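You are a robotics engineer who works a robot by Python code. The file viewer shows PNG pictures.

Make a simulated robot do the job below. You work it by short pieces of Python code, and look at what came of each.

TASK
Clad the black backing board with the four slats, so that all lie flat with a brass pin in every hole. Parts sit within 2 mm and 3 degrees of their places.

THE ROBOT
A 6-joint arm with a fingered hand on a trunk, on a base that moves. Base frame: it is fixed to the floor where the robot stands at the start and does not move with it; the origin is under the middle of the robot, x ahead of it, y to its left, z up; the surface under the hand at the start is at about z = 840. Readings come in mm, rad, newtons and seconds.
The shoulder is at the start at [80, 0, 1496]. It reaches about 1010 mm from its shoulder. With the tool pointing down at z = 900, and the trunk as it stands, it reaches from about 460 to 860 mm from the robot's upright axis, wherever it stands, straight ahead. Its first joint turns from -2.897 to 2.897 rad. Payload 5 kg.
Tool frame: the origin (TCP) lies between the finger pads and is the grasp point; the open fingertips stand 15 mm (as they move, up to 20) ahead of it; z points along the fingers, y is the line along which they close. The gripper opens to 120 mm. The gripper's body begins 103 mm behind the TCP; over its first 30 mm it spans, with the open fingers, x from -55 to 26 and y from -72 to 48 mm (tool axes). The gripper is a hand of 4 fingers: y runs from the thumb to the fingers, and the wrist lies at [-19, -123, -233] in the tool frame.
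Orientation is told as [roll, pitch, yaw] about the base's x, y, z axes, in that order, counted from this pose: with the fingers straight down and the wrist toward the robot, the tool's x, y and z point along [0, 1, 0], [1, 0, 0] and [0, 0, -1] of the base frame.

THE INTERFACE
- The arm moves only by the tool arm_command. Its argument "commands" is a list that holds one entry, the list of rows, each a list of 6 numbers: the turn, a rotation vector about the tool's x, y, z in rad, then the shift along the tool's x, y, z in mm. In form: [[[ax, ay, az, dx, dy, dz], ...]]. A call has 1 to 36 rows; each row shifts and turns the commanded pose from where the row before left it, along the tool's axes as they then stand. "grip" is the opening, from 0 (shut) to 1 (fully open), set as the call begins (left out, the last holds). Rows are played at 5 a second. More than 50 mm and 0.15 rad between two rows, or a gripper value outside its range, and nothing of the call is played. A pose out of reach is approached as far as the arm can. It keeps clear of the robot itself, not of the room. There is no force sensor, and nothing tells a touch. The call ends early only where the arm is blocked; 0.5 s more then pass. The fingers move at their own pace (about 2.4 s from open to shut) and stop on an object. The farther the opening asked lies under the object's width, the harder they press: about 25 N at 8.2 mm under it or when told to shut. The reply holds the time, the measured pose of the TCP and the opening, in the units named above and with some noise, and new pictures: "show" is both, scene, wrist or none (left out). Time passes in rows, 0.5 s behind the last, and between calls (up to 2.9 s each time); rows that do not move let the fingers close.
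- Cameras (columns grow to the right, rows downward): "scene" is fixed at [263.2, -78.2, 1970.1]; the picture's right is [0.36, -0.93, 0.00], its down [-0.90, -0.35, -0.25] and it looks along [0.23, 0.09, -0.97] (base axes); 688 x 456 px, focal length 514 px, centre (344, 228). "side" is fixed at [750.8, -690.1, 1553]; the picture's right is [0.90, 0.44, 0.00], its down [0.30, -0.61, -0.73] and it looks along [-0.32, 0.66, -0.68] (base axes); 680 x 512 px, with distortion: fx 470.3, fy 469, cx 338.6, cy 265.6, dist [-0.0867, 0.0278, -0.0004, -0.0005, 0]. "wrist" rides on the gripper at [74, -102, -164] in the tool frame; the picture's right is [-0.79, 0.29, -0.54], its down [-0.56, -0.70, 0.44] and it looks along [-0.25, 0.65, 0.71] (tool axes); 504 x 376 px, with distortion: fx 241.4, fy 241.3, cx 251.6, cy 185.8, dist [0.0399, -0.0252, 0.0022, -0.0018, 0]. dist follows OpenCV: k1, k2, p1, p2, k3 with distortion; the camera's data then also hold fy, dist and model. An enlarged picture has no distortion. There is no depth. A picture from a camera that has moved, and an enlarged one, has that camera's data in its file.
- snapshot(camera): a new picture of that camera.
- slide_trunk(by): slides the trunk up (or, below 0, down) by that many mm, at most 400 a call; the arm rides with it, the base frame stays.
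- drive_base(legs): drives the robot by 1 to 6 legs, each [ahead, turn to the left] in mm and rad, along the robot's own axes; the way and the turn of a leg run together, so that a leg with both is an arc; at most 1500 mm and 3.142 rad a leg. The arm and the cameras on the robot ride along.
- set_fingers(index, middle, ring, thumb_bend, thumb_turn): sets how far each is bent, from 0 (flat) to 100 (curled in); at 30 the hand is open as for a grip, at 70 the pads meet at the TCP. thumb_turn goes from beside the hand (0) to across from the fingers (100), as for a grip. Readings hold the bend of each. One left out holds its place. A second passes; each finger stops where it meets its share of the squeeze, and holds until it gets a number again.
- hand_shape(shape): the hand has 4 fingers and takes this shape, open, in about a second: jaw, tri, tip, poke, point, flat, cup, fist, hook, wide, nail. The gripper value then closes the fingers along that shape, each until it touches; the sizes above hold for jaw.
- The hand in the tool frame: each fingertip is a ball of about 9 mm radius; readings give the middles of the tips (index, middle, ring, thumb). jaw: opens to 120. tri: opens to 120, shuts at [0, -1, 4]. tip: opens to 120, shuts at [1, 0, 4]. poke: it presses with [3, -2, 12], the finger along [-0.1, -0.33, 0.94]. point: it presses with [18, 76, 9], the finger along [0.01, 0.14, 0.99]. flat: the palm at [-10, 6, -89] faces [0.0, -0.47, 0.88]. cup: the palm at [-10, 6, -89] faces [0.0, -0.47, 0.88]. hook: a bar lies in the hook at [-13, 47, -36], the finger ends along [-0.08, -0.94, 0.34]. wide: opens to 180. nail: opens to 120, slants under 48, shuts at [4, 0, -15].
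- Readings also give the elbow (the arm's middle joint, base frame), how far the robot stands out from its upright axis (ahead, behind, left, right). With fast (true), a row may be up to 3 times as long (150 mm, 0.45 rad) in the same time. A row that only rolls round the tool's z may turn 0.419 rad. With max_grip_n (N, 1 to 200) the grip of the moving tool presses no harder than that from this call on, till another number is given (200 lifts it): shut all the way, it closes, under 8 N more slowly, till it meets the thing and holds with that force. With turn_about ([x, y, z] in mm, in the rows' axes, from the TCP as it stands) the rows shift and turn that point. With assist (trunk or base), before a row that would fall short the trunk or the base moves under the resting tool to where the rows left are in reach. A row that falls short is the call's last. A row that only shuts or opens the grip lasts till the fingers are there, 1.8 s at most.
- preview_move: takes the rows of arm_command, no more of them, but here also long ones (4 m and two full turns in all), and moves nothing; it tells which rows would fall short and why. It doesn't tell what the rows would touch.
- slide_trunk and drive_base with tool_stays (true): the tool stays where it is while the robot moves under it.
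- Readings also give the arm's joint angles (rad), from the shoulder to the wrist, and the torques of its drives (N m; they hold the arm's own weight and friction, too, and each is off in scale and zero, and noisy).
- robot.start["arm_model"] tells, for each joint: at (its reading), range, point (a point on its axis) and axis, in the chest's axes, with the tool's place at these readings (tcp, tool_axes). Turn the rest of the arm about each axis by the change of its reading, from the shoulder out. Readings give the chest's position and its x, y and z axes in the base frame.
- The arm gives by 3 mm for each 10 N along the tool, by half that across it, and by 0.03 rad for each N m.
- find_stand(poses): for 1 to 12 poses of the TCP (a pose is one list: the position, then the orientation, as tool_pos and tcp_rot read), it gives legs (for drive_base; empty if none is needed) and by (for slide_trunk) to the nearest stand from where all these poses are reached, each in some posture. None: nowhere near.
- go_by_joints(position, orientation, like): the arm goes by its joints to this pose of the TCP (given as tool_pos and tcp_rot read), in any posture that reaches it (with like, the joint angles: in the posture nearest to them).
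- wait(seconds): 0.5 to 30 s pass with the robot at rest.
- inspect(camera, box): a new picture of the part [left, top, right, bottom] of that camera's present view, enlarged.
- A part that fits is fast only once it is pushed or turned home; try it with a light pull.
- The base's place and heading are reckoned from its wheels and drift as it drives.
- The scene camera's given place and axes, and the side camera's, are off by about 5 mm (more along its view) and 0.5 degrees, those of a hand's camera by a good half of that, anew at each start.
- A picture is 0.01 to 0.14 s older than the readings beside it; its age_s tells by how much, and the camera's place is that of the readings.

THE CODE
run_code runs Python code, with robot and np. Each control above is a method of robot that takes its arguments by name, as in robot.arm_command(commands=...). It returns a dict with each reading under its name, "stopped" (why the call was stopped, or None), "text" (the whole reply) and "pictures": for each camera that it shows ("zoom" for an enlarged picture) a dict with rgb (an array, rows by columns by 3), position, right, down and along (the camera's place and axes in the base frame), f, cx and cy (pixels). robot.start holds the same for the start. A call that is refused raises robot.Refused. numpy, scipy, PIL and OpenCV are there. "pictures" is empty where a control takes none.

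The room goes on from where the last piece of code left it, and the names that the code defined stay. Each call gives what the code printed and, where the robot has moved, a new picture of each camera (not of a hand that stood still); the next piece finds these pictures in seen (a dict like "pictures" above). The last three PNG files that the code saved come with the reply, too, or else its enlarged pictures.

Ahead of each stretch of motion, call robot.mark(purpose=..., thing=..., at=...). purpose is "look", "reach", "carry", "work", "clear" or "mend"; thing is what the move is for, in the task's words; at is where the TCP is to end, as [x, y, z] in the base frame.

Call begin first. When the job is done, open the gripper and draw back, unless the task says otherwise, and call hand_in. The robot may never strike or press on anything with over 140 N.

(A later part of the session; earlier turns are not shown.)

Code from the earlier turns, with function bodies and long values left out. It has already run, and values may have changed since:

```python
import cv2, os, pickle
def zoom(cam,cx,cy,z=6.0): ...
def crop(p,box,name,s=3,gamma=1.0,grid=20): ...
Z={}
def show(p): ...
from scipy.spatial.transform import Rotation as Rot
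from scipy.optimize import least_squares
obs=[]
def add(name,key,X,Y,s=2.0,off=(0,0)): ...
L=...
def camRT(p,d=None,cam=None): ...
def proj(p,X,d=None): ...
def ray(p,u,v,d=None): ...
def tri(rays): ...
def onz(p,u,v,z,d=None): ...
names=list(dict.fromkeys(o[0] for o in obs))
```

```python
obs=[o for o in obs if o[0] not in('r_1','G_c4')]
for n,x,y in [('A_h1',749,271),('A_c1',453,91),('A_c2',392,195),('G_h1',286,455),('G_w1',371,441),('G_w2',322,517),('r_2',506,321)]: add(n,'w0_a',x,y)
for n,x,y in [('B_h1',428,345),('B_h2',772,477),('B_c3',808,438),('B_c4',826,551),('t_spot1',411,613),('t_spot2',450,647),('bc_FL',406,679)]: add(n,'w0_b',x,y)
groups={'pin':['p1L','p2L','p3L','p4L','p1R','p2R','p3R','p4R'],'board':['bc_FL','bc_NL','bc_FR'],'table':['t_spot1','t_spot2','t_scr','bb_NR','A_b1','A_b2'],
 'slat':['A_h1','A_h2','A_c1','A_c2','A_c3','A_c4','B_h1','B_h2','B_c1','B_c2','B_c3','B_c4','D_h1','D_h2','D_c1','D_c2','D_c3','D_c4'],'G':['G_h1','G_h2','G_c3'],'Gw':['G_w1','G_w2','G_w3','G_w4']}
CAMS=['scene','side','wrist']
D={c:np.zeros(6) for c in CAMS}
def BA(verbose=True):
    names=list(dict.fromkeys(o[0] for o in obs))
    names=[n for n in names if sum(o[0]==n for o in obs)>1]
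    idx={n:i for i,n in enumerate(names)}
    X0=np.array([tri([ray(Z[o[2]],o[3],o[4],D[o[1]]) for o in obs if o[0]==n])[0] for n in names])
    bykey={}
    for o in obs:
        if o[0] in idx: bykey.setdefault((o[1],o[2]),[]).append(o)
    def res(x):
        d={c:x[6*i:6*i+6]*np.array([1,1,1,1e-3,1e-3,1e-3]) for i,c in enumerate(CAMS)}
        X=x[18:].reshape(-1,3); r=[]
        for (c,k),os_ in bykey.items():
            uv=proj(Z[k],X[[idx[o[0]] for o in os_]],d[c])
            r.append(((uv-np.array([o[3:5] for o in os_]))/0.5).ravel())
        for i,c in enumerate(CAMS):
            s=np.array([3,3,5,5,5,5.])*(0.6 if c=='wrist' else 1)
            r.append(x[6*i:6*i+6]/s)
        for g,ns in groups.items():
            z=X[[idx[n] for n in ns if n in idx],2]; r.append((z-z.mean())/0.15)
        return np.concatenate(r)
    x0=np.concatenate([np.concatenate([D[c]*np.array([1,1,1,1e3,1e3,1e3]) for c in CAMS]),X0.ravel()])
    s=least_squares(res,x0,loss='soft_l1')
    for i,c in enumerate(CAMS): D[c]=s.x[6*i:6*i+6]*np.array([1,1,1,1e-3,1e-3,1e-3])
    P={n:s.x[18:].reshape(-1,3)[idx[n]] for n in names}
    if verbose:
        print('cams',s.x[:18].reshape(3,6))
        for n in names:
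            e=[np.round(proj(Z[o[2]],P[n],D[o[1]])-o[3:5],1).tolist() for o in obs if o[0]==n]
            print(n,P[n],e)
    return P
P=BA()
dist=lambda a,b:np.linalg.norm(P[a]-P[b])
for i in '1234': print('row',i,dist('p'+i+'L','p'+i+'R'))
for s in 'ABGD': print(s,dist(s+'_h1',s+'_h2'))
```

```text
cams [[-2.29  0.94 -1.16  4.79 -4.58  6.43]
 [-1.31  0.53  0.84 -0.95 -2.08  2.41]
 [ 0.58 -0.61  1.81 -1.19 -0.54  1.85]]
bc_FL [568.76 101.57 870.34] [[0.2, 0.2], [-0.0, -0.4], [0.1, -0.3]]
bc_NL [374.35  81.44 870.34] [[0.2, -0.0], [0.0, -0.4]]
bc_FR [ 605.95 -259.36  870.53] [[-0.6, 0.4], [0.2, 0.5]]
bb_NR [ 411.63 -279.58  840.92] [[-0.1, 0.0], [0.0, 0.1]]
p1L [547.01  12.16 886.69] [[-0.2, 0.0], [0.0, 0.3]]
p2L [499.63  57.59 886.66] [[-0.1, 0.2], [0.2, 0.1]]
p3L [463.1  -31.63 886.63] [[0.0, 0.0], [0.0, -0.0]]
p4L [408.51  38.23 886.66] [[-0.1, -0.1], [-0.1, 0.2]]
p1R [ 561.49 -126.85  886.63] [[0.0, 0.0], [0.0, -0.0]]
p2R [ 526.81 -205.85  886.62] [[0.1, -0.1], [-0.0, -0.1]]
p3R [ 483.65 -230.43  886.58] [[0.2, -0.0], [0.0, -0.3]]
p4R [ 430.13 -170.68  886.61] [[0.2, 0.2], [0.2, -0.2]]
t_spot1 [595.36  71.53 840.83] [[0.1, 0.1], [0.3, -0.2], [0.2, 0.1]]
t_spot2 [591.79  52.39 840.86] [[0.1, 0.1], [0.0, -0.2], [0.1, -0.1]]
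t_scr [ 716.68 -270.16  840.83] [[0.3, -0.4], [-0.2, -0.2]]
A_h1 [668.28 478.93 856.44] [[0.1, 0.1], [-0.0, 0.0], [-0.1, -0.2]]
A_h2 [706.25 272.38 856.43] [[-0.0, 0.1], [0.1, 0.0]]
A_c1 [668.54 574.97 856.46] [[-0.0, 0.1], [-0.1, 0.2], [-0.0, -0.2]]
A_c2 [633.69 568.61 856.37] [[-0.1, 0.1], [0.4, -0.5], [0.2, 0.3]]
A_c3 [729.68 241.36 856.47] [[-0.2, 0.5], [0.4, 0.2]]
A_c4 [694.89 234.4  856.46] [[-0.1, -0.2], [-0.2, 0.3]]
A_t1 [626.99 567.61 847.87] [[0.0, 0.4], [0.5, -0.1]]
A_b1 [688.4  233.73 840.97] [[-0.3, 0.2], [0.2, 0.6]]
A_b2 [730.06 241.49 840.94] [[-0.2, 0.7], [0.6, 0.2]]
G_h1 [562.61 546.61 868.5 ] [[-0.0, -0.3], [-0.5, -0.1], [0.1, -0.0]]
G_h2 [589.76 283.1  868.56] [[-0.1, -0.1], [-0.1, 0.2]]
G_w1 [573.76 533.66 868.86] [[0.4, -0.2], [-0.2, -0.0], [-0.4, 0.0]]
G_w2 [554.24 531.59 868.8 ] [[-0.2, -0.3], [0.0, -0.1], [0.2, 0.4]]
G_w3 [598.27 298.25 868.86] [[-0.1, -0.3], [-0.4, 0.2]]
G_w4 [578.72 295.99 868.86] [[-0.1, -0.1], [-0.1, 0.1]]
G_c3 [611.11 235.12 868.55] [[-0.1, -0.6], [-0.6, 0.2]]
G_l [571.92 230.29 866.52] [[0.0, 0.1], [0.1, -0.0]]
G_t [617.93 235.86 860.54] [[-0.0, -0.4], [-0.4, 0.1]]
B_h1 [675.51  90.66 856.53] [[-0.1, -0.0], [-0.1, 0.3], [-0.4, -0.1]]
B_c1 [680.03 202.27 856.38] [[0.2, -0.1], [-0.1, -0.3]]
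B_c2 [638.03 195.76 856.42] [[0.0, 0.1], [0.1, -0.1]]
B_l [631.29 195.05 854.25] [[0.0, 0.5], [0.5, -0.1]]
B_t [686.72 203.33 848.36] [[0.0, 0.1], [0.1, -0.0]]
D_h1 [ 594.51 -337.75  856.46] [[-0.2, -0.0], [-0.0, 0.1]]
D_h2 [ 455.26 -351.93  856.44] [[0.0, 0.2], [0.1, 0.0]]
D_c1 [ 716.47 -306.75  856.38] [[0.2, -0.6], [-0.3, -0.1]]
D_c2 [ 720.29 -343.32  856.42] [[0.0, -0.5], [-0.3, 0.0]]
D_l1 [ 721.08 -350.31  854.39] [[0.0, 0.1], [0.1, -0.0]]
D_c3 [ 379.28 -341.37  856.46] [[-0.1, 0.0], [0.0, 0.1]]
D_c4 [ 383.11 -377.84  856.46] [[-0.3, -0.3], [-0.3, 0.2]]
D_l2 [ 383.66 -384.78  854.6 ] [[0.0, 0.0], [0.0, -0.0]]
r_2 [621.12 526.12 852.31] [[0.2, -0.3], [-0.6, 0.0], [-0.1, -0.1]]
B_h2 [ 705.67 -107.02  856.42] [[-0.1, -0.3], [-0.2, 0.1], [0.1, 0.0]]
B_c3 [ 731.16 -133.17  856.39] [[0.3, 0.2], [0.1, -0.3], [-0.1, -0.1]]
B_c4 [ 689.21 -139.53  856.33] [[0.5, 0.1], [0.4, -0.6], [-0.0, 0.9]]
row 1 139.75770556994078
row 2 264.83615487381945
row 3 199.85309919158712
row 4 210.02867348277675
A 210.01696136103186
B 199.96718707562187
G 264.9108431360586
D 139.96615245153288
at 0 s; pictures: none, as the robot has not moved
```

```python
AM=robot.start['arm_model']
q0=np.array(AM['at']); PT=np.array(AM['point']); AX=np.array(AM['axis']); RG=np.array(AM['range'])
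T0R=np.array(AM['tool_axes']).T; T0p=np.array(AM['tcp'])
R0=np.array([[0,1,0],[1,0,0],[0,0,-1.]]).T
def Rrpy(rpy): return Rot.from_euler('xyz',rpy).as_matrix()@R0
def rpyR(R): return Rot.from_matrix(R@R0.T).as_euler('xyz')
def FK(q,chest=np.array([0,0,1495.4])):
    R=np.eye(3);t=np.zeros(3);pts=[]
    for i in range(7):
        pts.append(R@PT[i]+t+chest)
        if i==2: continue
        Ri=Rot.from_rotvec(AX[i]/np.linalg.norm(AX[i])*(q[i]-q0[i])).as_matrix()
        t=R@(PT[i]-Ri@PT[i])+t; R=R@Ri
    return R@T0p+t+chest,R@T0R,np.array(pts)
J=[0,1,3,4,5,6]
def IK(p,R,q,chest=np.array([0,0,1495.4])):
    def f(x):
        qq=np.zeros(7);qq[J]=x
        pp,RR,_=FK(qq,chest)
        return np.concatenate([pp-p,300*Rot.from_matrix(RR@R.T).as_rotvec()])
    s=least_squares(f,np.array(q)[J],method='lm')
    qq=np.zeros(7);qq[J]=s.x
    return qq,np.linalg.norm(s.fun)
def ang(a,b):
    d=P[a]-P[b]; return np.arctan2(d[1],d[0])
for s in 'ABG': print(s,np.degrees(ang(s+'_h1',s+'_h2'))-90)
print('D',np.degrees(ang('D_h2','D_h1'))%360-90)
for i in '1234': print(i,np.degrees(ang('p'+i+'L','p'+i+'R'))-90)
yA=ang('A_h1','A_h2')-np.pi/2; yB=np.radians(5.95)
pA=np.array([683,405,861.]); pAt=np.array([425,-90,892.])
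for dz in (0,-100):
  ch=np.array([0,0,1495.4+dz])
  q,e=IK(pA,Rrpy([0,0,yA]),q0,ch); print('dz',dz,'pick',q,e)
  for sgn in (1,-1):
    qq=q.copy(); print('dir',sgn)
    for s in np.linspace(0,1,11):
        p=pA*(1-s)+pAt*s+np.array([0,0,70]); yaw=yA+s*(yB+sgn*np.pi-yA)
        qq,e=IK(p,Rrpy([0,0,yaw]),qq,ch); print('  ',round(s,1),qq,round(e,1),'LIM' if ((qq<RG[:,0]-1e-6)|(qq>RG[:,1]+1e-6)).any() else '',FK(qq,ch)[2][3])
    qq,e=IK(pAt,Rrpy([0,0,yaw]),qq,ch); print('   end',qq)
```

```text
A 10.414530695344766
B 8.675649243324486
G 5.8830976143448055
D 95.81842400708535
1 5.947378950702557
2 5.892242814403033
3 5.9015245765485105
4 5.909789490160861
dz 0 pick [-0.64  0.66  0.    0.71 -0.38 -0.82  0.64] 4.759306596718804e-13
dir 1
   0.0 [-0.64  0.61  0.    1.01 -0.31 -1.05  0.54] 0.0  [ 292.34  158.94 1184.48]
   0.1 [-0.53  0.45  0.    1.29 -0.03 -1.1   0.05] 0.0  [ 263.4   107.68 1146.39]
   0.2 [-0.4   0.37  0.    1.44  0.25 -1.21 -0.41] 0.0  [ 246.88   71.22 1129.16]
   0.3 [-0.28  0.33  0.    1.5   0.47 -1.38 -0.81] 0.0  [ 241.78   45.79 1122.85]
   0.4 [-0.16  0.33  0.    1.51  0.61 -1.6  -1.15] 0.0  [ 245.65   27.34 1122.74]
   0.5 [-0.08  0.35  0.    1.5   0.67 -1.83 -1.46] 0.0  [ 253.84   13.07 1125.7 ]
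   0.6 [-0.01  0.36  0.    1.48  0.66 -2.05 -1.76] 0.0 LIM [ 261.19    1.93 1129.01]
   0.7 [ 0.03  0.37  0.    1.48  0.58 -2.25 -2.08] 0.0 LIM [ 263.41   -6.29 1130.16]
   0.8 [ 0.07  0.36  0.    1.51  0.4  -2.42 -2.47] 0.0 LIM [ 257.53  -11.81 1127.4 ]
   0.9 [ 0.09  0.31  0.    1.58  0.12 -2.53 -2.96] 0.0 LIM [ 241.94  -15.19 1120.4 ]
   1.0 [ 0.12  0.25  0.    1.69 -0.25 -2.55 -3.53] 0.0 LIM [ 216.23  -17.05 1110.38]
   end [ 0.12  0.22  0.    1.52 -0.19 -2.36 -3.46]
dir -1
   0.0 [-0.64  0.61  0.    1.01 -0.31 -1.05  0.54] 0.0  [ 292.34  158.94 1184.48]
   0.1 [-0.66  0.51  0.    1.2  -0.47 -1.26  0.85] 0.0  [ 263.22  142.94 1159.21]
   0.2 [-0.67  0.45  0.    1.31 -0.58 -1.47  1.11] 0.0  [ 245.47  131.24 1145.51]
   0.3 [-0.66  0.41  0.    1.38 -0.64 -1.67  1.34] 0.0  [ 236.03  120.95 1137.55]
   0.4 [-0.62  0.38  0.    1.43 -0.67 -1.86  1.55] 0.0  [ 232.18  109.66 1132.28]
   0.5 [-0.56  0.36  0.    1.48 -0.66 -2.03  1.75] 0.0 LIM [ 231.38   95.61 1128.  ]
   0.6 [-0.48  0.34  0.    1.52 -0.62 -2.19  1.94] 0.0 LIM [ 231.38   77.94 1123.84]
   0.7 [-0.36  0.31  0.    1.57 -0.56 -2.32  2.14] 0.0 LIM [ 230.41   56.81 1119.63]
   0.8 [-0.22  0.28  0.    1.62 -0.47 -2.42  2.34] 0.0 LIM [ 227.47   33.19 1115.64]
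   0.9 [-0.06  0.26  0.    1.66 -0.37 -2.5   2.54] 0.0 LIM [ 222.49    8.31 1112.38]
   1.0 [ 0.12  0.25  0.    1.69 -0.25 -2.55  2.75] 0.0 LIM [ 216.23  -17.05 1110.38]
   end [ 0.12  0.22  0.    1.52 -0.19 -2.36  2.82]
dz -100 pick [-0.64  0.61  0.    1.1  -0.3  -1.14  0.51] 4.2782978040241794e-13
dir 1
   0.0 [-0.64  0.64  0.    1.26 -0.28 -1.32  0.45] 0.0  [ 298.18  163.32 1090.87]
   0.1 [-0.53  0.5   0.    1.51 -0.03 -1.37  0.04] 0.0  [ 278.38  116.49 1057.6 ]
   0.2 [-0.4   0.43  0.    1.64  0.23 -1.47 -0.34] 0.0  [ 267.78   80.16 1041.34]
   0.3 [-0.28  0.4   0.    1.7   0.46 -1.62 -0.69] 0.0  [ 266.13   52.7  1035.35]
   0.4 [-0.16  0.4   0.    1.71  0.63 -1.82 -0.99] 0.0  [ 271.38   31.61 1035.63]
   0.5 [-0.08  0.42  0.    1.69  0.73 -2.03 -1.27] 0.0 LIM [ 279.67   15.03 1039.07]
   0.6 [-0.01  0.44  0.    1.67  0.77 -2.25 -1.55] 0.0 LIM [ 286.82    2.22 1042.85]
   0.7 [ 0.03  0.44  0.    1.67  0.74 -2.46 -1.86] 0.0 LIM [ 289.4    -7.16 1044.44]
   0.8 [ 0.07  0.43  0.    1.7   0.58 -2.65 -2.25] 0.0 LIM [ 285.01  -13.61 1042.04]
   0.9 [ 0.09  0.4   0.    1.76  0.2  -2.8  -2.87] 0.0 LIM [ 272.29  -18.01 1035.15]
   1.0 [ 0.12  0.34  0.    1.87 -0.43 -2.81 -3.73] 0.0 LIM [ 250.79  -21.34 1024.64]
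   end [ 0.12  0.27  0.    1.75 -0.28 -2.63 -3.57]
dir -1
   0.0 [-0.64  0.64  0.    1.26 -0.28 -1.32  0.45] 0.0  [ 298.18  163.32 1090.87]
   0.1 [-0.66  0.55  0.    1.42 -0.45 -1.5   0.73] 0.0  [ 274.37  151.65 1069.45]
   0.2 [-0.67  0.5   0.    1.52 -0.58 -1.69  0.96] 0.0  [ 259.81  142.62 1057.24]
   0.3 [-0.66  0.47  0.    1.58 -0.68 -1.88  1.17] 0.0  [ 252.71  133.89 1050.04]
   0.4 [-0.62  0.45  0.    1.63 -0.74 -2.06  1.36] 0.0 LIM [ 251.05  123.28 1045.29]
   0.5 [-0.56  0.43  0.    1.67 -0.77 -2.23  1.54] 0.0 LIM [ 252.7   109.09 1041.41]
   0.6 [-0.48  0.41  0.    1.71 -0.77 -2.39  1.72] 0.0 LIM [ 255.55   90.4  1037.56]
   0.7 [-0.36  0.39  0.    1.76 -0.75 -2.53  1.89] 0.0 LIM [ 257.78   67.17 1033.56]
   0.8 [-0.22  0.37  0.    1.8  -0.69 -2.65  2.08] 0.0 LIM [ 258.05   40.1  1029.68]
   0.9 [-0.06  0.35  0.    1.84 -0.59 -2.74  2.3 ] 0.0 LIM [ 255.72   10.28 1026.5 ]
   1.0 [ 0.12  0.34  0.    1.87 -0.43 -2.81  2.55] 0.0 LIM [ 250.79  -21.34 1024.64]
   end [ 0.12  0.27  0.    1.75 -0.28 -2.63  2.71]
at 0 s; pictures: none, as the robot has not moved
```

```python
def margin(q):
    m=np.minimum(q-RG[:,0],RG[:,1]-q); m[2]=9; return m.min(),int(m.argmin())
def bestIK(p,R,ch,seeds=None):
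    best=None
    az=np.arctan2(p[1]-ch[1],p[0]-ch[0]-80); rel=(rpyR(R)[2]-az+np.pi)%(2*np.pi)-np.pi
    q=np.array([-az,0.45,0,1.1,0.4*np.sin(rel),-1.5,-rel])
    q,e=IK(p,R,q,ch); q[6]=(q[6]+np.pi)%(2*np.pi)-np.pi
    return q,e
poses={'Apick':([683,405,861],10.4),'Ahover':([424,-90,912],185.9),'Aplace':([424,-90,890],185.9),'Bpick':([684,31,861],8.7),'Bplace':([470,-88,915],5.9),'Gpick':([577,403,873],5.9),
 'Dpick96':([549,-345,864],95.8),'Dpick-84':([549,-345,864],-84.2),'Dplace6':([555,-80,915],5.9),'Dplace186':([555,-80,915],185.9)}
bxs=[-200,-160,-120,-80,-40,0,40,80,120]
for n,(p,y) in poses.items():
    print(n,'  bx:',bxs)
    for dz in (60,30,0,-50,-100,-200):
        row=[]
        for bx in bxs:
            q,e=bestIK(np.array(p,float),Rrpy([0,0,np.radians(y)]),np.array([bx,0,1495.4+dz]))
            row.append('    --    ' if e>0.5 else '%5.2f/%4.2f'%(q[5],q[3]))
        print('  %4d'%dz,' '.join(row))
```

```text
Apick   bx: [-200, -160, -120, -80, -40, 0, 40, 80, 120]
    60     --         --         --         --         --         --     -0.69/0.59 -0.81/0.84 -0.89/1.01
    30     --         --         --         --         --     -0.66/0.47 -0.82/0.79 -0.91/0.99 -0.98/1.13
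     0     --         --         --         --         --     -0.82/0.71 -0.93/0.94 -1.01/1.11 -1.07/1.24
   -50     --         --         --         --     -0.87/0.69 -0.99/0.94 -1.08/1.12 -1.15/1.27 -1.21/1.39
  -100     --         --         --     -0.89/0.59 -1.04/0.90 -1.14/1.10 -1.21/1.26 -1.28/1.40 -1.34/1.52
  -200     --         --     -1.03/0.63 -1.19/0.94 -1.30/1.15 -1.39/1.32 -1.46/1.46 -1.52/1.59 -1.58/1.70
Ahover   bx: [-200, -160, -120, -80, -40, 0, 40, 80, 120]
    60     --     -1.81/0.34 -2.04/0.82 -2.14/1.06 -2.20/1.25 -2.25/1.40 -2.28/1.53 -2.29/1.65 -2.30/1.76
    30     --     -2.01/0.64 -2.15/0.96 -2.23/1.17 -2.29/1.34 -2.33/1.49 -2.36/1.62 -2.38/1.74 -2.38/1.84
     0     --     -2.13/0.80 -2.25/1.06 -2.32/1.26 -2.38/1.43 -2.42/1.57 -2.45/1.70 -2.46/1.82 -2.47/1.92
   -50 -2.14/0.67 -2.29/0.99 -2.39/1.21 -2.46/1.39 -2.51/1.55 -2.55/1.69 -2.58/1.82 -2.60/1.93 -2.61/2.04
  -100 -2.31/0.86 -2.43/1.12 -2.52/1.32 -2.59/1.50 -2.64/1.65 -2.69/1.79 -2.72/1.92 -2.74/2.03 -2.75/2.14
  -200 -2.56/1.07 -2.67/1.29 -2.75/1.48 -2.82/1.64 -2.88/1.79 -2.92/1.93 -2.96/2.06 -3.31/2.19 -2.98/2.30
Aplace   bx: [-200, -160, -120, -80, -40, 0, 40, 80, 120]
    60     --         --     -1.95/0.69 -2.06/0.97 -2.13/1.17 -2.18/1.33 -2.21/1.47 -2.23/1.59 -2.23/1.69
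    30     --     -1.89/0.46 -2.07/0.86 -2.16/1.09 -2.23/1.27 -2.27/1.43 -2.30/1.56 -2.32/1.68 -2.32/1.78
     0     --     -2.05/0.69 -2.18/0.99 -2.26/1.20 -2.32/1.37 -2.36/1.51 -2.38/1.64 -2.40/1.76 -2.40/1.86
   -50 -2.05/0.54 -2.23/0.91 -2.33/1.15 -2.40/1.34 -2.45/1.50 -2.50/1.64 -2.52/1.77 -2.54/1.88 -2.55/1.99
  -100 -2.24/0.78 -2.37/1.07 -2.46/1.28 -2.53/1.45 -2.59/1.61 -2.63/1.75 -2.66/1.87 -2.68/1.99 -2.69/2.10
  -200 -2.51/1.03 -2.62/1.26 -2.70/1.45 -2.77/1.62 -2.83/1.77 -2.88/1.91 -2.91/2.04 -2.94/2.16 -2.95/2.27
Bpick   bx: [-200, -160, -120, -80, -40, 0, 40, 80, 120]
    60     --         --         --     -0.63/0.68 -0.74/0.96 -0.81/1.15 -0.85/1.31 -0.88/1.44 -0.89/1.55
    30     --         --     -0.59/0.49 -0.76/0.86 -0.84/1.09 -0.90/1.26 -0.94/1.41 -0.97/1.54 -0.98/1.65
     0     --         --     -0.74/0.72 -0.86/1.00 -0.94/1.20 -0.99/1.36 -1.03/1.51 -1.06/1.63 -1.07/1.74
   -50     --     -0.78/0.62 -0.93/0.95 -1.02/1.17 -1.09/1.35 -1.14/1.51 -1.17/1.64 -1.20/1.77 -1.21/1.88
  -100 -0.72/0.36 -0.96/0.85 -1.08/1.11 -1.16/1.31 -1.23/1.48 -1.28/1.63 -1.31/1.76 -1.34/1.88 -1.36/1.99
  -200 -1.10/0.84 -1.24/1.11 -1.34/1.32 -1.42/1.50 -1.49/1.66 -1.54/1.81 -1.59/1.94 -1.63/2.07 -1.66/2.18
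Bplace   bx: [-200, -160, -120, -80, -40, 0, 40, 80, 120]
    60 -1.01/1.35 -1.05/1.49 -1.08/1.61 -1.10/1.71 -1.12/1.81 -1.12/1.89 -1.13/1.96 -1.14/2.02 -1.16/2.07
    30 -1.10/1.44 -1.14/1.57 -1.17/1.69 -1.19/1.80 -1.20/1.89 -1.21/1.98 -1.21/2.05 -1.22/2.11 -1.24/2.16
     0 -1.18/1.52 -1.22/1.65 -1.25/1.77 -1.27/1.87 -1.29/1.97 -1.29/2.06 -1.30/2.13 -1.30/2.20 -1.32/2.25
   -50 -1.32/1.64 -1.36/1.77 -1.39/1.88 -1.41/1.99 -1.43/2.09 -1.44/2.18 -1.45/2.26 -1.45/2.33 -1.46/2.38
  -100 -1.45/1.74 -1.49/1.86 -1.53/1.98 -1.56/2.09 -1.58/2.19 -1.60/2.29 -1.60/2.37 -1.61/2.44 -1.62/2.51
  -200 -1.70/1.88 -1.76/2.01 -1.81/2.13 -1.86/2.25 -1.90/2.35 -1.93/2.46 -1.96/2.55 -1.98/2.64 -2.01/2.72
Gpick   bx: [-200, -160, -120, -80, -40, 0, 40, 80, 120]
    60     --         --         --     -0.72/0.54 -0.85/0.82 -0.94/0.99 -1.01/1.13 -1.07/1.24 -1.12/1.33
    30     --         --     -0.67/0.36 -0.86/0.76 -0.95/0.97 -1.03/1.12 -1.09/1.24 -1.15/1.34 -1.20/1.43
     0     --         --     -0.84/0.66 -0.96/0.91 -1.05/1.08 -1.11/1.22 -1.17/1.34 -1.23/1.44 -1.28/1.52
   -50     --     -0.88/0.61 -1.02/0.90 -1.11/1.09 -1.19/1.24 -1.25/1.37 -1.30/1.48 -1.36/1.57 -1.41/1.65
  -100 -0.87/0.47 -1.05/0.84 -1.16/1.06 -1.25/1.23 -1.31/1.37 -1.38/1.49 -1.43/1.60 -1.48/1.69 -1.53/1.77
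  -200 -1.19/0.86 -1.31/1.09 -1.41/1.27 -1.48/1.42 -1.55/1.55 -1.61/1.67 -1.67/1.77 -1.72/1.86 -1.77/1.94
Dpick96   bx: [-200, -160, -120, -80, -40, 0, 40, 80, 120]
    60     --         --         --         --         --         --         --         --         --    
    30     --         --         --         --         --         --         --         --     -1.81/0.58
     0     --         --         --         --         --         --         --     -1.81/0.50 -1.95/0.78
   -50     --         --         --         --         --         --     -1.87/0.52 -2.02/0.81 -2.11/0.99
  -100     --         --         --         --         --     -1.89/0.44 -2.06/0.79 -2.17/0.99 -2.25/1.14
  -200     --         --         --         --     -2.05/0.55 -2.21/0.86 -2.31/1.06 -2.40/1.22 -2.47/1.35
Dpick-84   bx: [-200, -160, -120, -80, -40, 0, 40, 80, 120]
    60     --         --         --     -1.04/0.72 -1.10/0.96 -1.13/1.14 -1.14/1.28 -1.14/1.40 -1.13/1.50
    30     --         --     -1.04/0.58 -1.14/0.89 -1.18/1.09 -1.21/1.25 -1.22/1.38 -1.22/1.50 -1.21/1.60
     0     --         --     -1.15/0.78 -1.22/1.02 -1.27/1.20 -1.29/1.35 -1.30/1.48 -1.30/1.59 -1.28/1.69
   -50     --     -1.21/0.72 -1.30/0.99 -1.36/1.19 -1.39/1.35 -1.41/1.49 -1.42/1.62 -1.42/1.72 -1.41/1.82
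  -100 -1.23/0.57 -1.35/0.92 -1.43/1.14 -1.47/1.32 -1.51/1.48 -1.53/1.61 -1.55/1.73 -1.55/1.84 -1.54/1.94
  -200 -1.49/0.92 -1.58/1.16 -1.64/1.35 -1.69/1.51 -1.73/1.66 -1.76/1.79 -1.78/1.91 -1.80/2.02 -1.80/2.12
Dplace6   bx: [-200, -160, -120, -80, -40, 0, 40, 80, 120]
    60 -0.87/0.97 -0.95/1.17 -1.00/1.34 -1.04/1.48 -1.07/1.60 -1.10/1.71 -1.11/1.80 -1.12/1.89 -1.12/1.96
    30 -0.96/1.09 -1.04/1.27 -1.09/1.43 -1.13/1.56 -1.16/1.68 -1.18/1.79 -1.19/1.89 -1.20/1.97 -1.20/2.05
     0 -1.05/1.18 -1.12/1.36 -1.17/1.51 -1.21/1.64 -1.24/1.76 -1.26/1.87 -1.28/1.97 -1.28/2.05 -1.29/2.13
   -50 -1.19/1.32 -1.26/1.48 -1.31/1.63 -1.35/1.76 -1.38/1.88 -1.41/1.99 -1.42/2.08 -1.43/2.17 -1.44/2.25
  -100 -1.32/1.42 -1.39/1.58 -1.44/1.73 -1.49/1.86 -1.52/1.98 -1.55/2.09 -1.57/2.19 -1.59/2.28 -1.60/2.37
  -200 -1.56/1.57 -1.63/1.72 -1.70/1.87 -1.75/2.00 -1.80/2.12 -1.85/2.24 -1.89/2.35 -1.93/2.45 -1.95/2.55
Dplace186   bx: [-200, -160, -120, -80, -40, 0, 40, 80, 120]
    60     --         --         --         --         --     -2.02/0.76 -2.13/1.02 -2.20/1.21 -2.25/1.38
    30     --         --         --         --     -1.97/0.54 -2.13/0.90 -2.23/1.13 -2.29/1.31 -2.34/1.46
     0     --         --         --         --     -2.11/0.73 -2.23/1.02 -2.32/1.23 -2.38/1.40 -2.42/1.55
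   -50     --         --         --     -2.10/0.56 -2.27/0.93 -2.38/1.17 -2.45/1.36 -2.51/1.52 -2.56/1.66
  -100     --         --         --     -2.28/0.78 -2.42/1.07 -2.51/1.28 -2.58/1.46 -2.64/1.62 -2.69/1.76
  -200     --         --     -2.36/0.66 -2.54/1.00 -2.65/1.24 -2.74/1.44 -2.82/1.61 -2.88/1.76 -2.93/1.90
at 0 s; pictures: none, as the robot has not moved
```

```python
def Rg(yaw,lean=0):  # lean>0: thumb higher than the fingers
    return Rrpy([0,0,yaw])@Rot.from_rotvec([lean,0,0]).as_matrix()
print(Rg(0,0.1))
bxs=[-160,-120,-80,-40,0,40,80]
for n,p,y,dz,lean in [('Ahover',[424,-90,912],185.9,60,0),('Apick',[683,405,861],10.4,60,0),('Dpick96',[549,-345,866],95.8,0,0.09),('Dpick96',[549,-345,866],95.8,60,0.09)]:
    print(n,dz,'bx',bxs)
    for by in (400,300,200,100,0,-100,-200,-300):
        row=[]
        for bx in bxs:
            q,e=bestIK(np.array(p,float),Rg(np.radians(y),lean),np.array([bx,by,1495.4+dz]))
            row.append('    --    ' if e>0.5 else '%5.2f/%4.2f'%(q[5],q[3]))
        print('  %4d'%by,' '.join(row))
print(robot.find_stand(poses=[[424,-90,912,0,0,np.radians(185.9)-2*np.pi],[424,-90,890,0,0,np.radians(185.9)-2*np.pi]])['text'])
print(robot.find_stand(poses=[[683,405,861,0,0,0.18],[424,-90,912,0,0,np.radians(185.9)-2*np.pi],[424,-90,890,0,0,np.radians(185.9)-2*np.pi]])['text'])
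print(robot.find_stand(poses=[[549,-345,866,0,0,np.radians(95.8)],[549,-345,900,0,0,np.radians(95.8)],[555,-80,915,0,0,0.1]])['text'])
# table corners
p=robot.start['pictures']['scene']
for uv in [(30,251),(513,386),(551,171)]: print(onz(p,*uv,840.9,D['scene']))
```

```text
[[ 0.   1.  -0.1]
 [ 1.   0.   0. ]
 [ 0.  -0.1 -1. ]]
Ahover 60 bx [-160, -120, -80, -40, 0, 40, 80]
   400     --         --         --         --         --     -1.63/0.41 -1.74/0.74
   300     --         --         --     -1.76/0.52 -1.88/0.83 -1.93/1.02 -1.96/1.17
   200     --         --     -1.91/0.70 -2.00/0.96 -2.06/1.14 -2.09/1.29 -2.10/1.42
   100     --     -1.94/0.67 -2.06/0.95 -2.13/1.16 -2.17/1.32 -2.20/1.45 -2.21/1.57
     0 -1.81/0.34 -2.04/0.82 -2.14/1.06 -2.20/1.25 -2.25/1.40 -2.28/1.53 -2.29/1.65
  -100 -1.84/0.38 -2.06/0.83 -2.16/1.07 -2.22/1.25 -2.27/1.41 -2.30/1.54 -2.32/1.66
  -200     --     -2.00/0.71 -2.11/0.98 -2.19/1.18 -2.23/1.34 -2.27/1.47 -2.28/1.59
  -300     --         --     -1.99/0.75 -2.09/1.00 -2.15/1.18 -2.18/1.32 -2.20/1.45
Apick 60 bx [-160, -120, -80, -40, 0, 40, 80]
   400     --         --     -0.64/0.67 -0.75/0.95 -0.82/1.14 -0.87/1.30 -0.89/1.43
   300     --         --     -0.60/0.65 -0.72/0.93 -0.79/1.13 -0.84/1.29 -0.86/1.42
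   200     --         --     -0.47/0.38 -0.67/0.80 -0.76/1.02 -0.82/1.19 -0.86/1.33
   100     --         --         --     -0.52/0.40 -0.70/0.79 -0.80/1.00 -0.86/1.16
     0     --         --         --         --         --     -0.69/0.59 -0.81/0.84
  -100     --         --         --         --         --         --         --    
  -200     --         --         --         --         --         --         --    
  -300     --         --         --         --         --         --         --    
Dpick96 0 bx [-160, -120, -80, -40, 0, 40, 80]
   400     --         --         --         --         --         --         --    
   300     --         --         --         --         --         --         --    
   200     --         --         --         --         --         --         --    
   100     --         --         --         --         --         --         --    
     0     --         --         --         --         --     -1.70/0.44 -1.87/0.77
  -100     --         --         --     -1.62/0.42 -1.80/0.80 -1.90/1.01 -1.98/1.18
  -200     --         --     -1.62/0.59 -1.76/0.90 -1.85/1.11 -1.92/1.28 -1.98/1.41
  -300     --     -1.50/0.49 -1.66/0.87 -1.75/1.10 -1.82/1.28 -1.87/1.43 -1.92/1.56
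Dpick96 60 bx [-160, -120, -80, -40, 0, 40, 80]
   400     --         --         --         --         --         --         --    
   300     --         --         --         --         --         --         --    
   200     --         --         --         --         --         --         --    
   100     --         --         --         --         --         --         --    
     0     --         --         --         --         --         --         --    
  -100     --         --         --         --         --     -1.69/0.72 -1.79/0.94
  -200     --         --         --     -1.53/0.54 -1.67/0.86 -1.75/1.06 -1.82/1.21
  -300     --         --     -1.41/0.47 -1.57/0.84 -1.66/1.06 -1.72/1.23 -1.76/1.37
legs: None
by: None
legs: None
by: None
legs: [[0.0, -1.326], [309.2, 0.0], [0.0, 1.326]]
by: 0.0
[227.71 656.07 840.9 ]
[ 340.66 -435.29  840.9 ]
[ 836.23 -380.81  840.9 ]
at 0 s; pictures: scene, wrist, side
```

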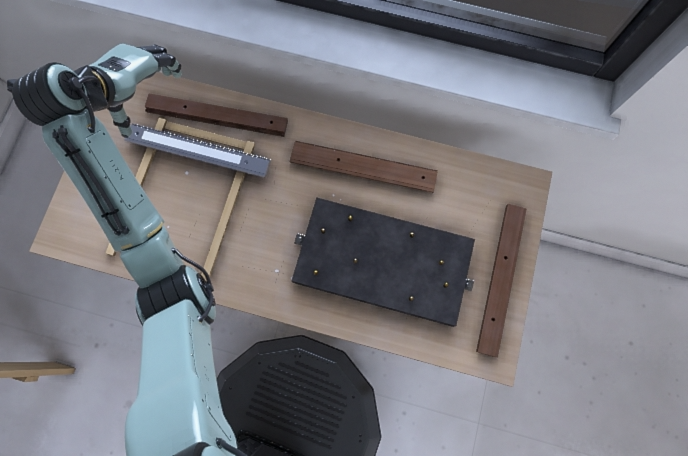

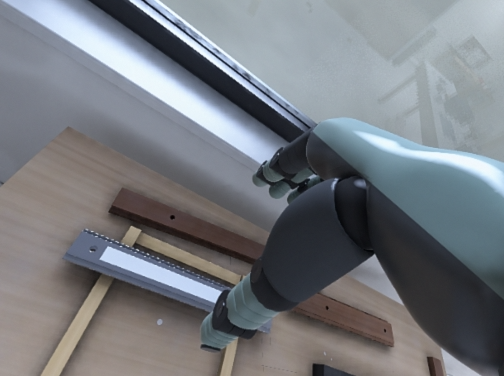

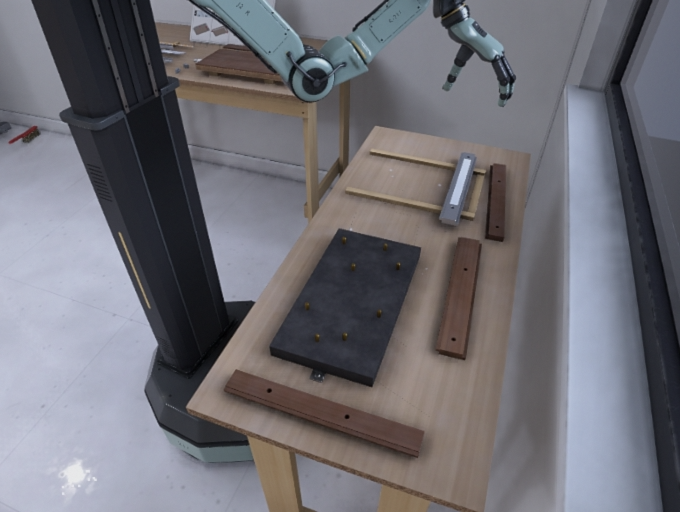

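```python
def rows_from(p0,R0_,way):
    rows=[];p=np.array(p0,float);R=R0_
    for pn,Rn in way:
        rows.append([float(x) for x in np.concatenate([Rot.from_matrix(R.T@Rn).as_rotvec(),R.T@(np.array(pn)-p)])])
        p=np.array(pn,float);R=Rn
    return rows
pc=np.array(robot.start['tool_pos']);Rc=Rrpy(robot.start['tcp_rot'])
for bx,dz in [(-130,60),(-140,60),(-150,60),(-160,60)]:
    off=np.array([-bx,0,-dz])
    way=[]
    for s in np.linspace(0.25,1,7):
        w=np.array([545,-58,1145])+off  # wrist stays
        R=Rg(np.radians(0-174.1*s))
        way.append((w-R@np.array([-19,-123,-233]),R))
    way.append((np.array([424,-90,912])+off,Rg(np.radians(-174.1))))
    way.append((np.array([424,-90,888])+off,Rg(np.radians(-174.1))))
    r=robot.preview_move(commands=[rows_from(pc,Rc,way)])
    print(bx,dz,r['text'])
    for z in (912,888):
        print('   ',bestIK(np.array([424,-90,z],float),Rg(np.radians(185.9)),np.array([bx,0,1495.4+dz])))
```

```text
-130 60 every row is in reach
fingertips at the last pose, as now bent (base frame): [[487.0, -104.0, 823.0], [484.0, -82.0, 822.0], [482.0, -60.0, 827.0], [623.0, -81.0, 825.0]]
    (array([ 0.1 ,  0.63,  0.  ,  0.74, -0.13, -2.01,  2.92]), np.float64(2.704603309525252e-13))
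    (array([ 0.1 ,  0.68,  0.  ,  0.58, -0.13, -1.89,  2.94]), np.float64(5.97669163134699e-13))
-140 60 every row is in reach
fingertips at the last pose, as now bent (base frame): [[497.0, -103.0, 823.0], [494.0, -82.0, 822.0], [492.0, -60.0, 827.0], [633.0, -81.0, 825.0]]
    (array([ 0.1 ,  0.68,  0.  ,  0.65, -0.13, -1.96,  2.93]), np.float64(4.490930545499846e-13))
    (array([ 0.1 ,  0.75,  0.  ,  0.43, -0.12, -1.82,  2.95]), np.float64(4.851376933927827e-13))
-150 60 would fall short: row 9 (row 9: the arm is stretched; short by 5.0 mm and 0.0 rad; no clear posture reaches the last pose from here; it does with the tool turned by [0.035, -0.262, 0.0] rad about the base axes; with assist the robot looks for a place from which the rows are in reach)
fingertips at the last pose, as now bent (base frame): [[507.0, -103.0, 823.0], [504.0, -82.0, 822.0], [502.0, -60.0, 827.0], [643.0, -81.0, 825.0]]
    (array([ 0.09,  0.74,  0.  ,  0.54, -0.13, -1.91,  2.94]), np.float64(5.123815332277121e-13))
    (array([ 0.09,  0.86,  0.  ,  0.21, -0.12, -1.7 ,  2.97]), np.float64(2.7361297867909737))
-160 60 would fall short: row 9 (row 9: the arm is stretched; short by 18.0 mm and 0.0 rad; the last pose is in reach with the trunk moved by -50.0 mm; with assist the robot looks for a place from which the rows are in reach)
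fingertips at the last pose, as now bent (base frame): [[517.0, -103.0, 823.0], [514.0, -82.0, 822.0], [512.0, -60.0, 827.0], [653.0, -81.0, 825.0]]
    (array([ 0.09,  0.84,  0.  ,  0.34, -0.12, -1.81,  2.96]), np.float64(1.7475578364301528e-13))
    (array([ 0.09,  0.87,  0.  ,  0.21, -0.12, -1.69,  2.97]), np.float64(8.892293445011514))
at 0 s; pictures: scene, wrist, side
```

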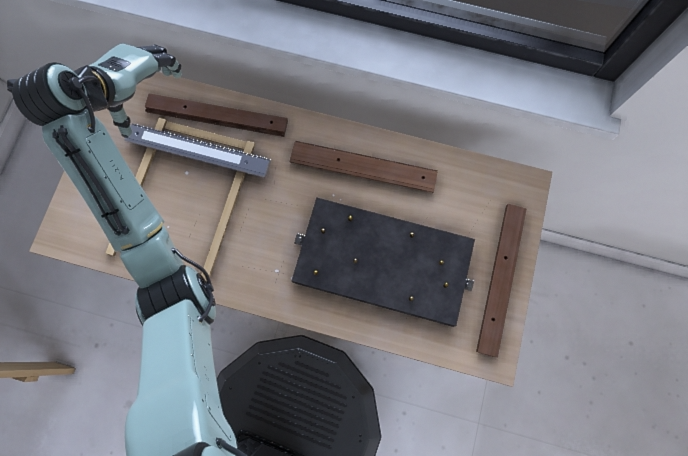

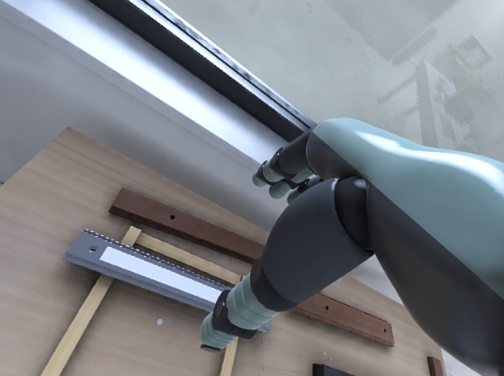

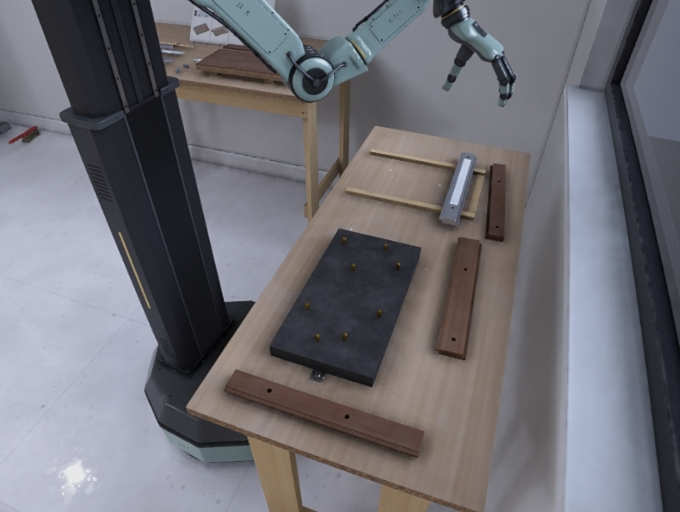

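```python
def T3(lst,s=2.0):
    return tri([ray(Z[k],(x+.5)/s,(y+.5)/s,D[{'c':'scene','s':'side','w':'wrist'}[k[0]]]) for k,x,y in lst])
X,e=T3([('c_A1',476,471),('s_A',606,234),('w0_a',563,359)]);print(X,e)
for x,y in [(476,471),(1376,702)]: print(onz(Z['c_A1'],x/2,y/2,X[2],D['scene']))
print(onz(Z['c_A2'],530/2,357/2,X[2],D['scene']))
for i in range(4):
    r=robot.snapshot(camera='wrist'); print({k:v for k,v in r.items() if k not in('pictures','text')}, r['pictures']['wrist']['position'],r['pictures']['wrist']['along'].tolist())
print(r['text'])
Z['s_h0']=zoom('side',478,85)
crop(Z['s_h0'],[0,0,680,513],'a.png',s=2,gamma=0.7,grid=40)
```

```text
[622.85 507.96 844.53] [0.1757150294189957, 0.14292165977722304, 0.22565266618316504]
[623.03 507.97 844.53]
[642.74 321.58 844.53]
[643.69 310.41 844.53]
{'stopped': None, 'taken': ''} [ 463.6  509.  1269.9] [0.6502, -0.2529, -0.7165]
{'stopped': None, 'taken': ''} [ 463.6  509.  1269.9] [0.6502, -0.2529, -0.7165]
{'stopped': None, 'taken': ''} [ 463.6  509.  1269.9] [0.6502, -0.2529, -0.7165]
{'stopped': None, 'taken': ''} [ 463.6  509.  1269.9] [0.6502, -0.2529, -0.7165]
taken
at 0 s; pictures: a.png
```

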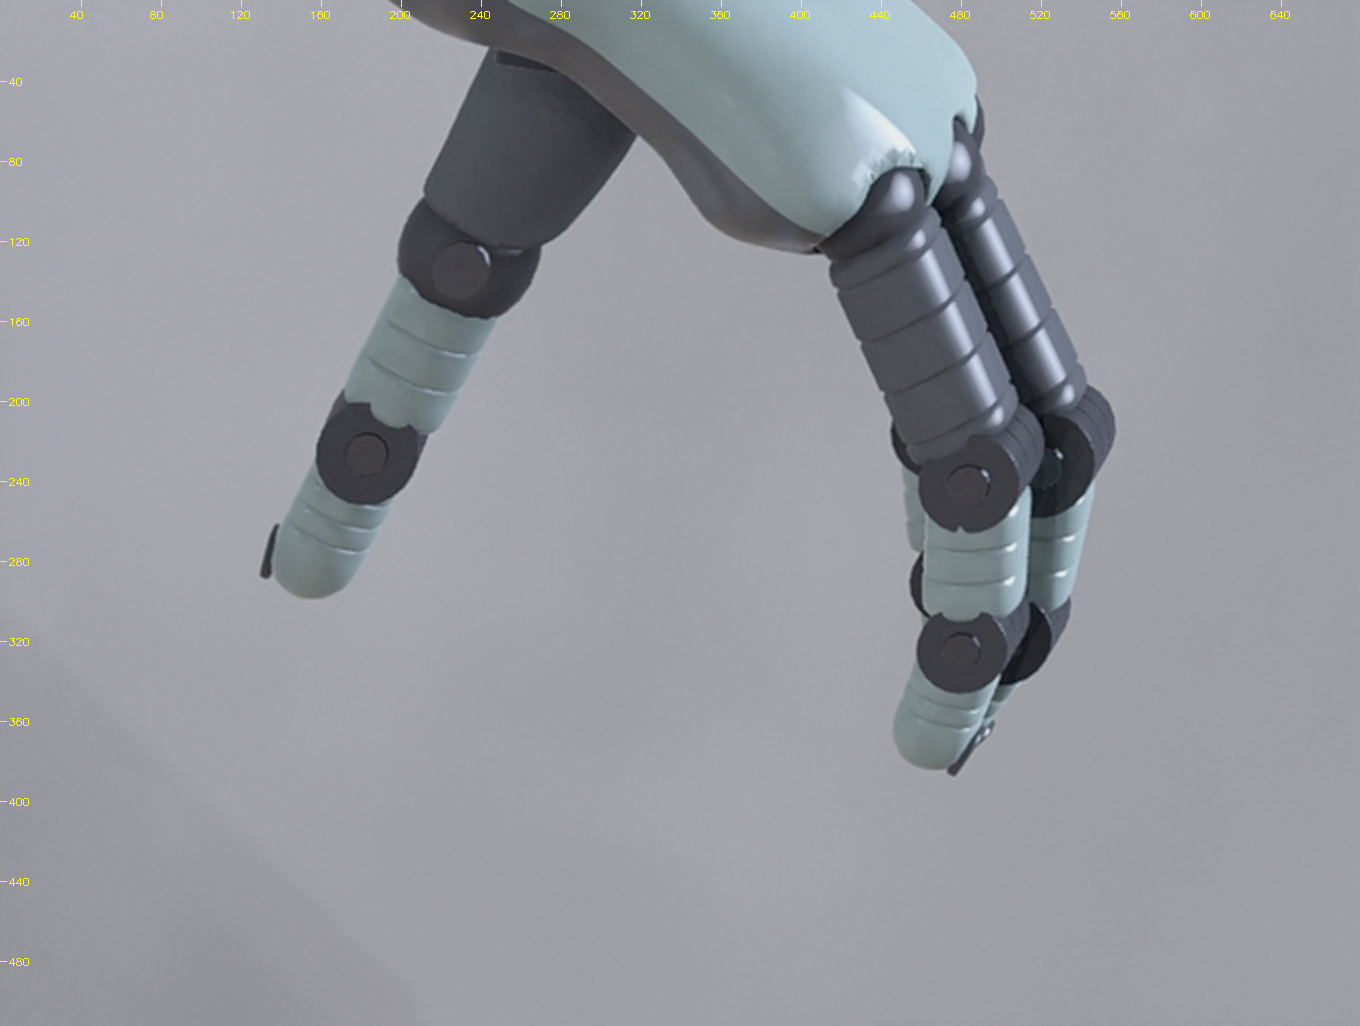

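```python
from scipy.spatial.transform import Slerp
from scipy.interpolate import PchipInterpolator
def tips_world(r):
    return np.array(r['tool_pos'])+np.array(r['fingertips'])@Rrpy(r['tcp_rot']).T
print('tips in side zoom (x2)',2*proj(Z['s_h0'],tips_world(robot.start),D['side']))
S={'p':np.array(robot.start['tool_pos'],float),'R':Rg(0),'r':robot.start}
LOG=[]
def report(r):
    print('t',r['t'],'stopped',r['stopped'],'pos',r['tool_pos'],'rot',r['tcp_rot'],'w',r['gripper_width'])
    Rm=Rrpy(r['tcp_rot'])
    print('  meas-cmd',np.array(r['tool_pos'])-S['p'],'mrad',1e3*Rot.from_matrix(Rm@S['R'].T).as_rotvec())
    print('  tips',r['fingertips'],'bend',r['bend']); print('  q',r['joint angles'],'tau',r['joint torques'],'chest',r['chest position'],'base',r['robot x, y, heading'])
def play(way,preview=False,**kw):
    rows=rows_from(S['p'],S['R'],way)
    a=np.array(rows); 
    if preview:
        print(len(rows),'rows, max',np.linalg.norm(a[:,:3],axis=1).max(),np.linalg.norm(a[:,3:],axis=1).max())
        r=robot.preview_move(commands=[rows]); print(r['text']); return r
    r=robot.arm_command(commands=[rows],**kw)
    S['p'],S['R']=np.array(way[-1][0],float),way[-1][1]; S['r']=r; LOG.append(r); report(r)
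    if r['stopped']: print(r['text'])
    return r
def ease(n): 
    t=np.arange(1,n+1)/n; return 0.75*(1-np.cos(np.pi*t))/2+0.25*t
def line(p,R,n,p0=None,R0_=None):
    p0=S['p'] if p0 is None else np.array(p0,float); R0_=S['R'] if R0_ is None else R0_
    rv=Rot.from_matrix(R0_.T@R).as_rotvec()
    return [(p0+(np.array(p)-p0)*s,R0_@Rot.from_rotvec(rv*s).as_matrix()) for s in ease(n)]
def curve(pts,n,first=None):
    # pts: [x,y,z,yaw,lean] key poses (first one = present); smooth monotone spline, eased
    pts=np.array(pts,float)
    w=np.linalg.norm(np.diff(pts[:,:3],axis=0),axis=1); w=np.maximum(w,np.hypot(np.diff(pts[:,3]),np.diff(pts[:,4]))*330)
    u=np.concatenate([[0],np.cumsum(w)]); f=PchipInterpolator(u/u[-1],pts)
    return [(x[:3],Rg(x[3],x[4])) for x in f(ease(n))]
def hold(n): return [(S['p'].copy(),S['R'].copy())]*n
ex=np.array([np.cos(yA),np.sin(yA),0]); ey=np.array([-np.sin(yA),np.cos(yA),0])
cA=np.mean([P['A_c%d'%i] for i in (1,2,3,4)],0)
gA=cA-2.5*ex+5*ey; gA[2]=900; print(gA)
robot.mark(purpose='reach',thing='first slat (dark, tongue only)',at=[float(gA[0]),float(gA[1]),861.0])
way=curve([[*S['p'],0,0],[gA[0]-18,gA[1]+4,975,yA*0.9,0],[*gA,yA,0]],10)
r=play(way,grip=0.44)
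```

```text
tips in side zoom (x2) [[977.22 662.08]
 [956.2  709.27]
 [937.59 724.66]
 [326.76 550.03]]
[678.34 409.3  900.  ]
t 2.5 stopped None pos [678.3, 409.8, 899.4] rot [0.004, 0.001, 0.181] w 53.0
  meas-cmd [-0.04  0.5  -0.6 ] mrad [ 3.75  1.71 -0.77]
  tips [[8.2, 35.3, 4.7], [-14.5, 35.9, 5.4], [-36.3, 36.0, 0.2], [0.6, -35.8, 2.8]] bend [52.0, 52.0, 52.0, 52.0, 100.0]
  q [-0.651, 0.618, 0.0, 0.908, -0.333, -0.962, 0.585] tau [1.39, 28.45, 3.12, 12.45, -0.44, 1.05, -0.07] chest [-0.2, 0.1, 1495.4] base [-5.1, -1.6, 0.006]
at 2 s; pictures: scene, wrist, side
```

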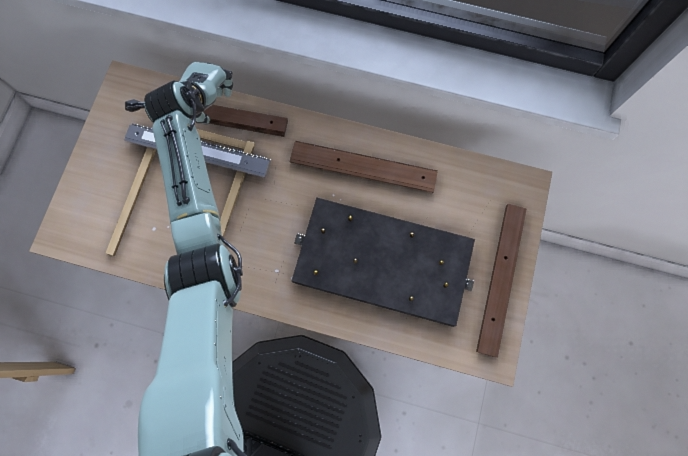

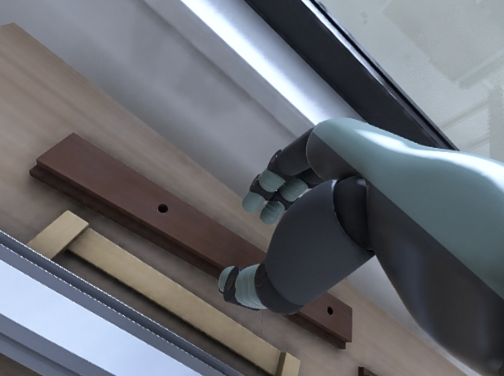

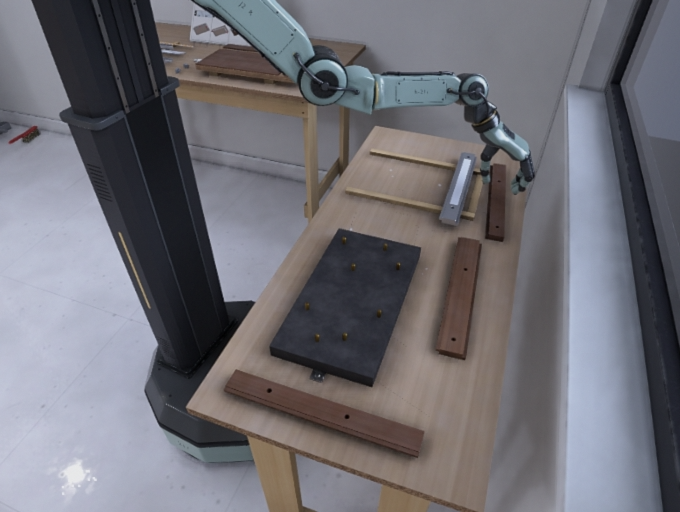

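```python
Z['w1_a']=zoom('wrist',105,200,3)
Z['w1_b']=zoom('wrist',310,320,3)
Z['s_h1']=zoom('side',503,180)
crop(Z['w1_a'],[0,0,504,376],'a.png',s=2,gamma=0.7,grid=40)
crop(Z['w1_b'],[0,0,504,376],'b.png',s=2,gamma=0.7,grid=40)
crop(Z['s_h1'],[0,0,680,513],'c.png',s=2,gamma=0.7,grid=40)
for k in ('w1_a','w1_b'):
    for n in ['A_h1','A_c1','A_c2','r_2','A_h2','A_c3','A_c4','A_b1']:
        uv=2*proj(Z[k],P[n],D['wrist'])
        if 0<uv[0]<1008 and 0<uv[1]<752: print(k,n,uv)
print('tips in side zoom (x2)',2*proj(Z['s_h1'],tips_world(r),D['side']))
```

```text
w1_a A_h1 [825.96 441.77]
w1_a A_c2 [ 78.49 147.93]
w1_a r_2 [263.58 452.58]
w1_b A_h2 [618.61 376.42]
w1_b A_c3 [751.49 359.96]
w1_b A_c4 [749.29 563.23]
w1_b A_b1 [677.37 599.82]
tips in side zoom (x2) [[809.77 555.97]
 [811.35 614.37]
 [817.8  648.84]
 [482.1  518.23]]
at 2 s; pictures: a.png, b.png, c.png
```

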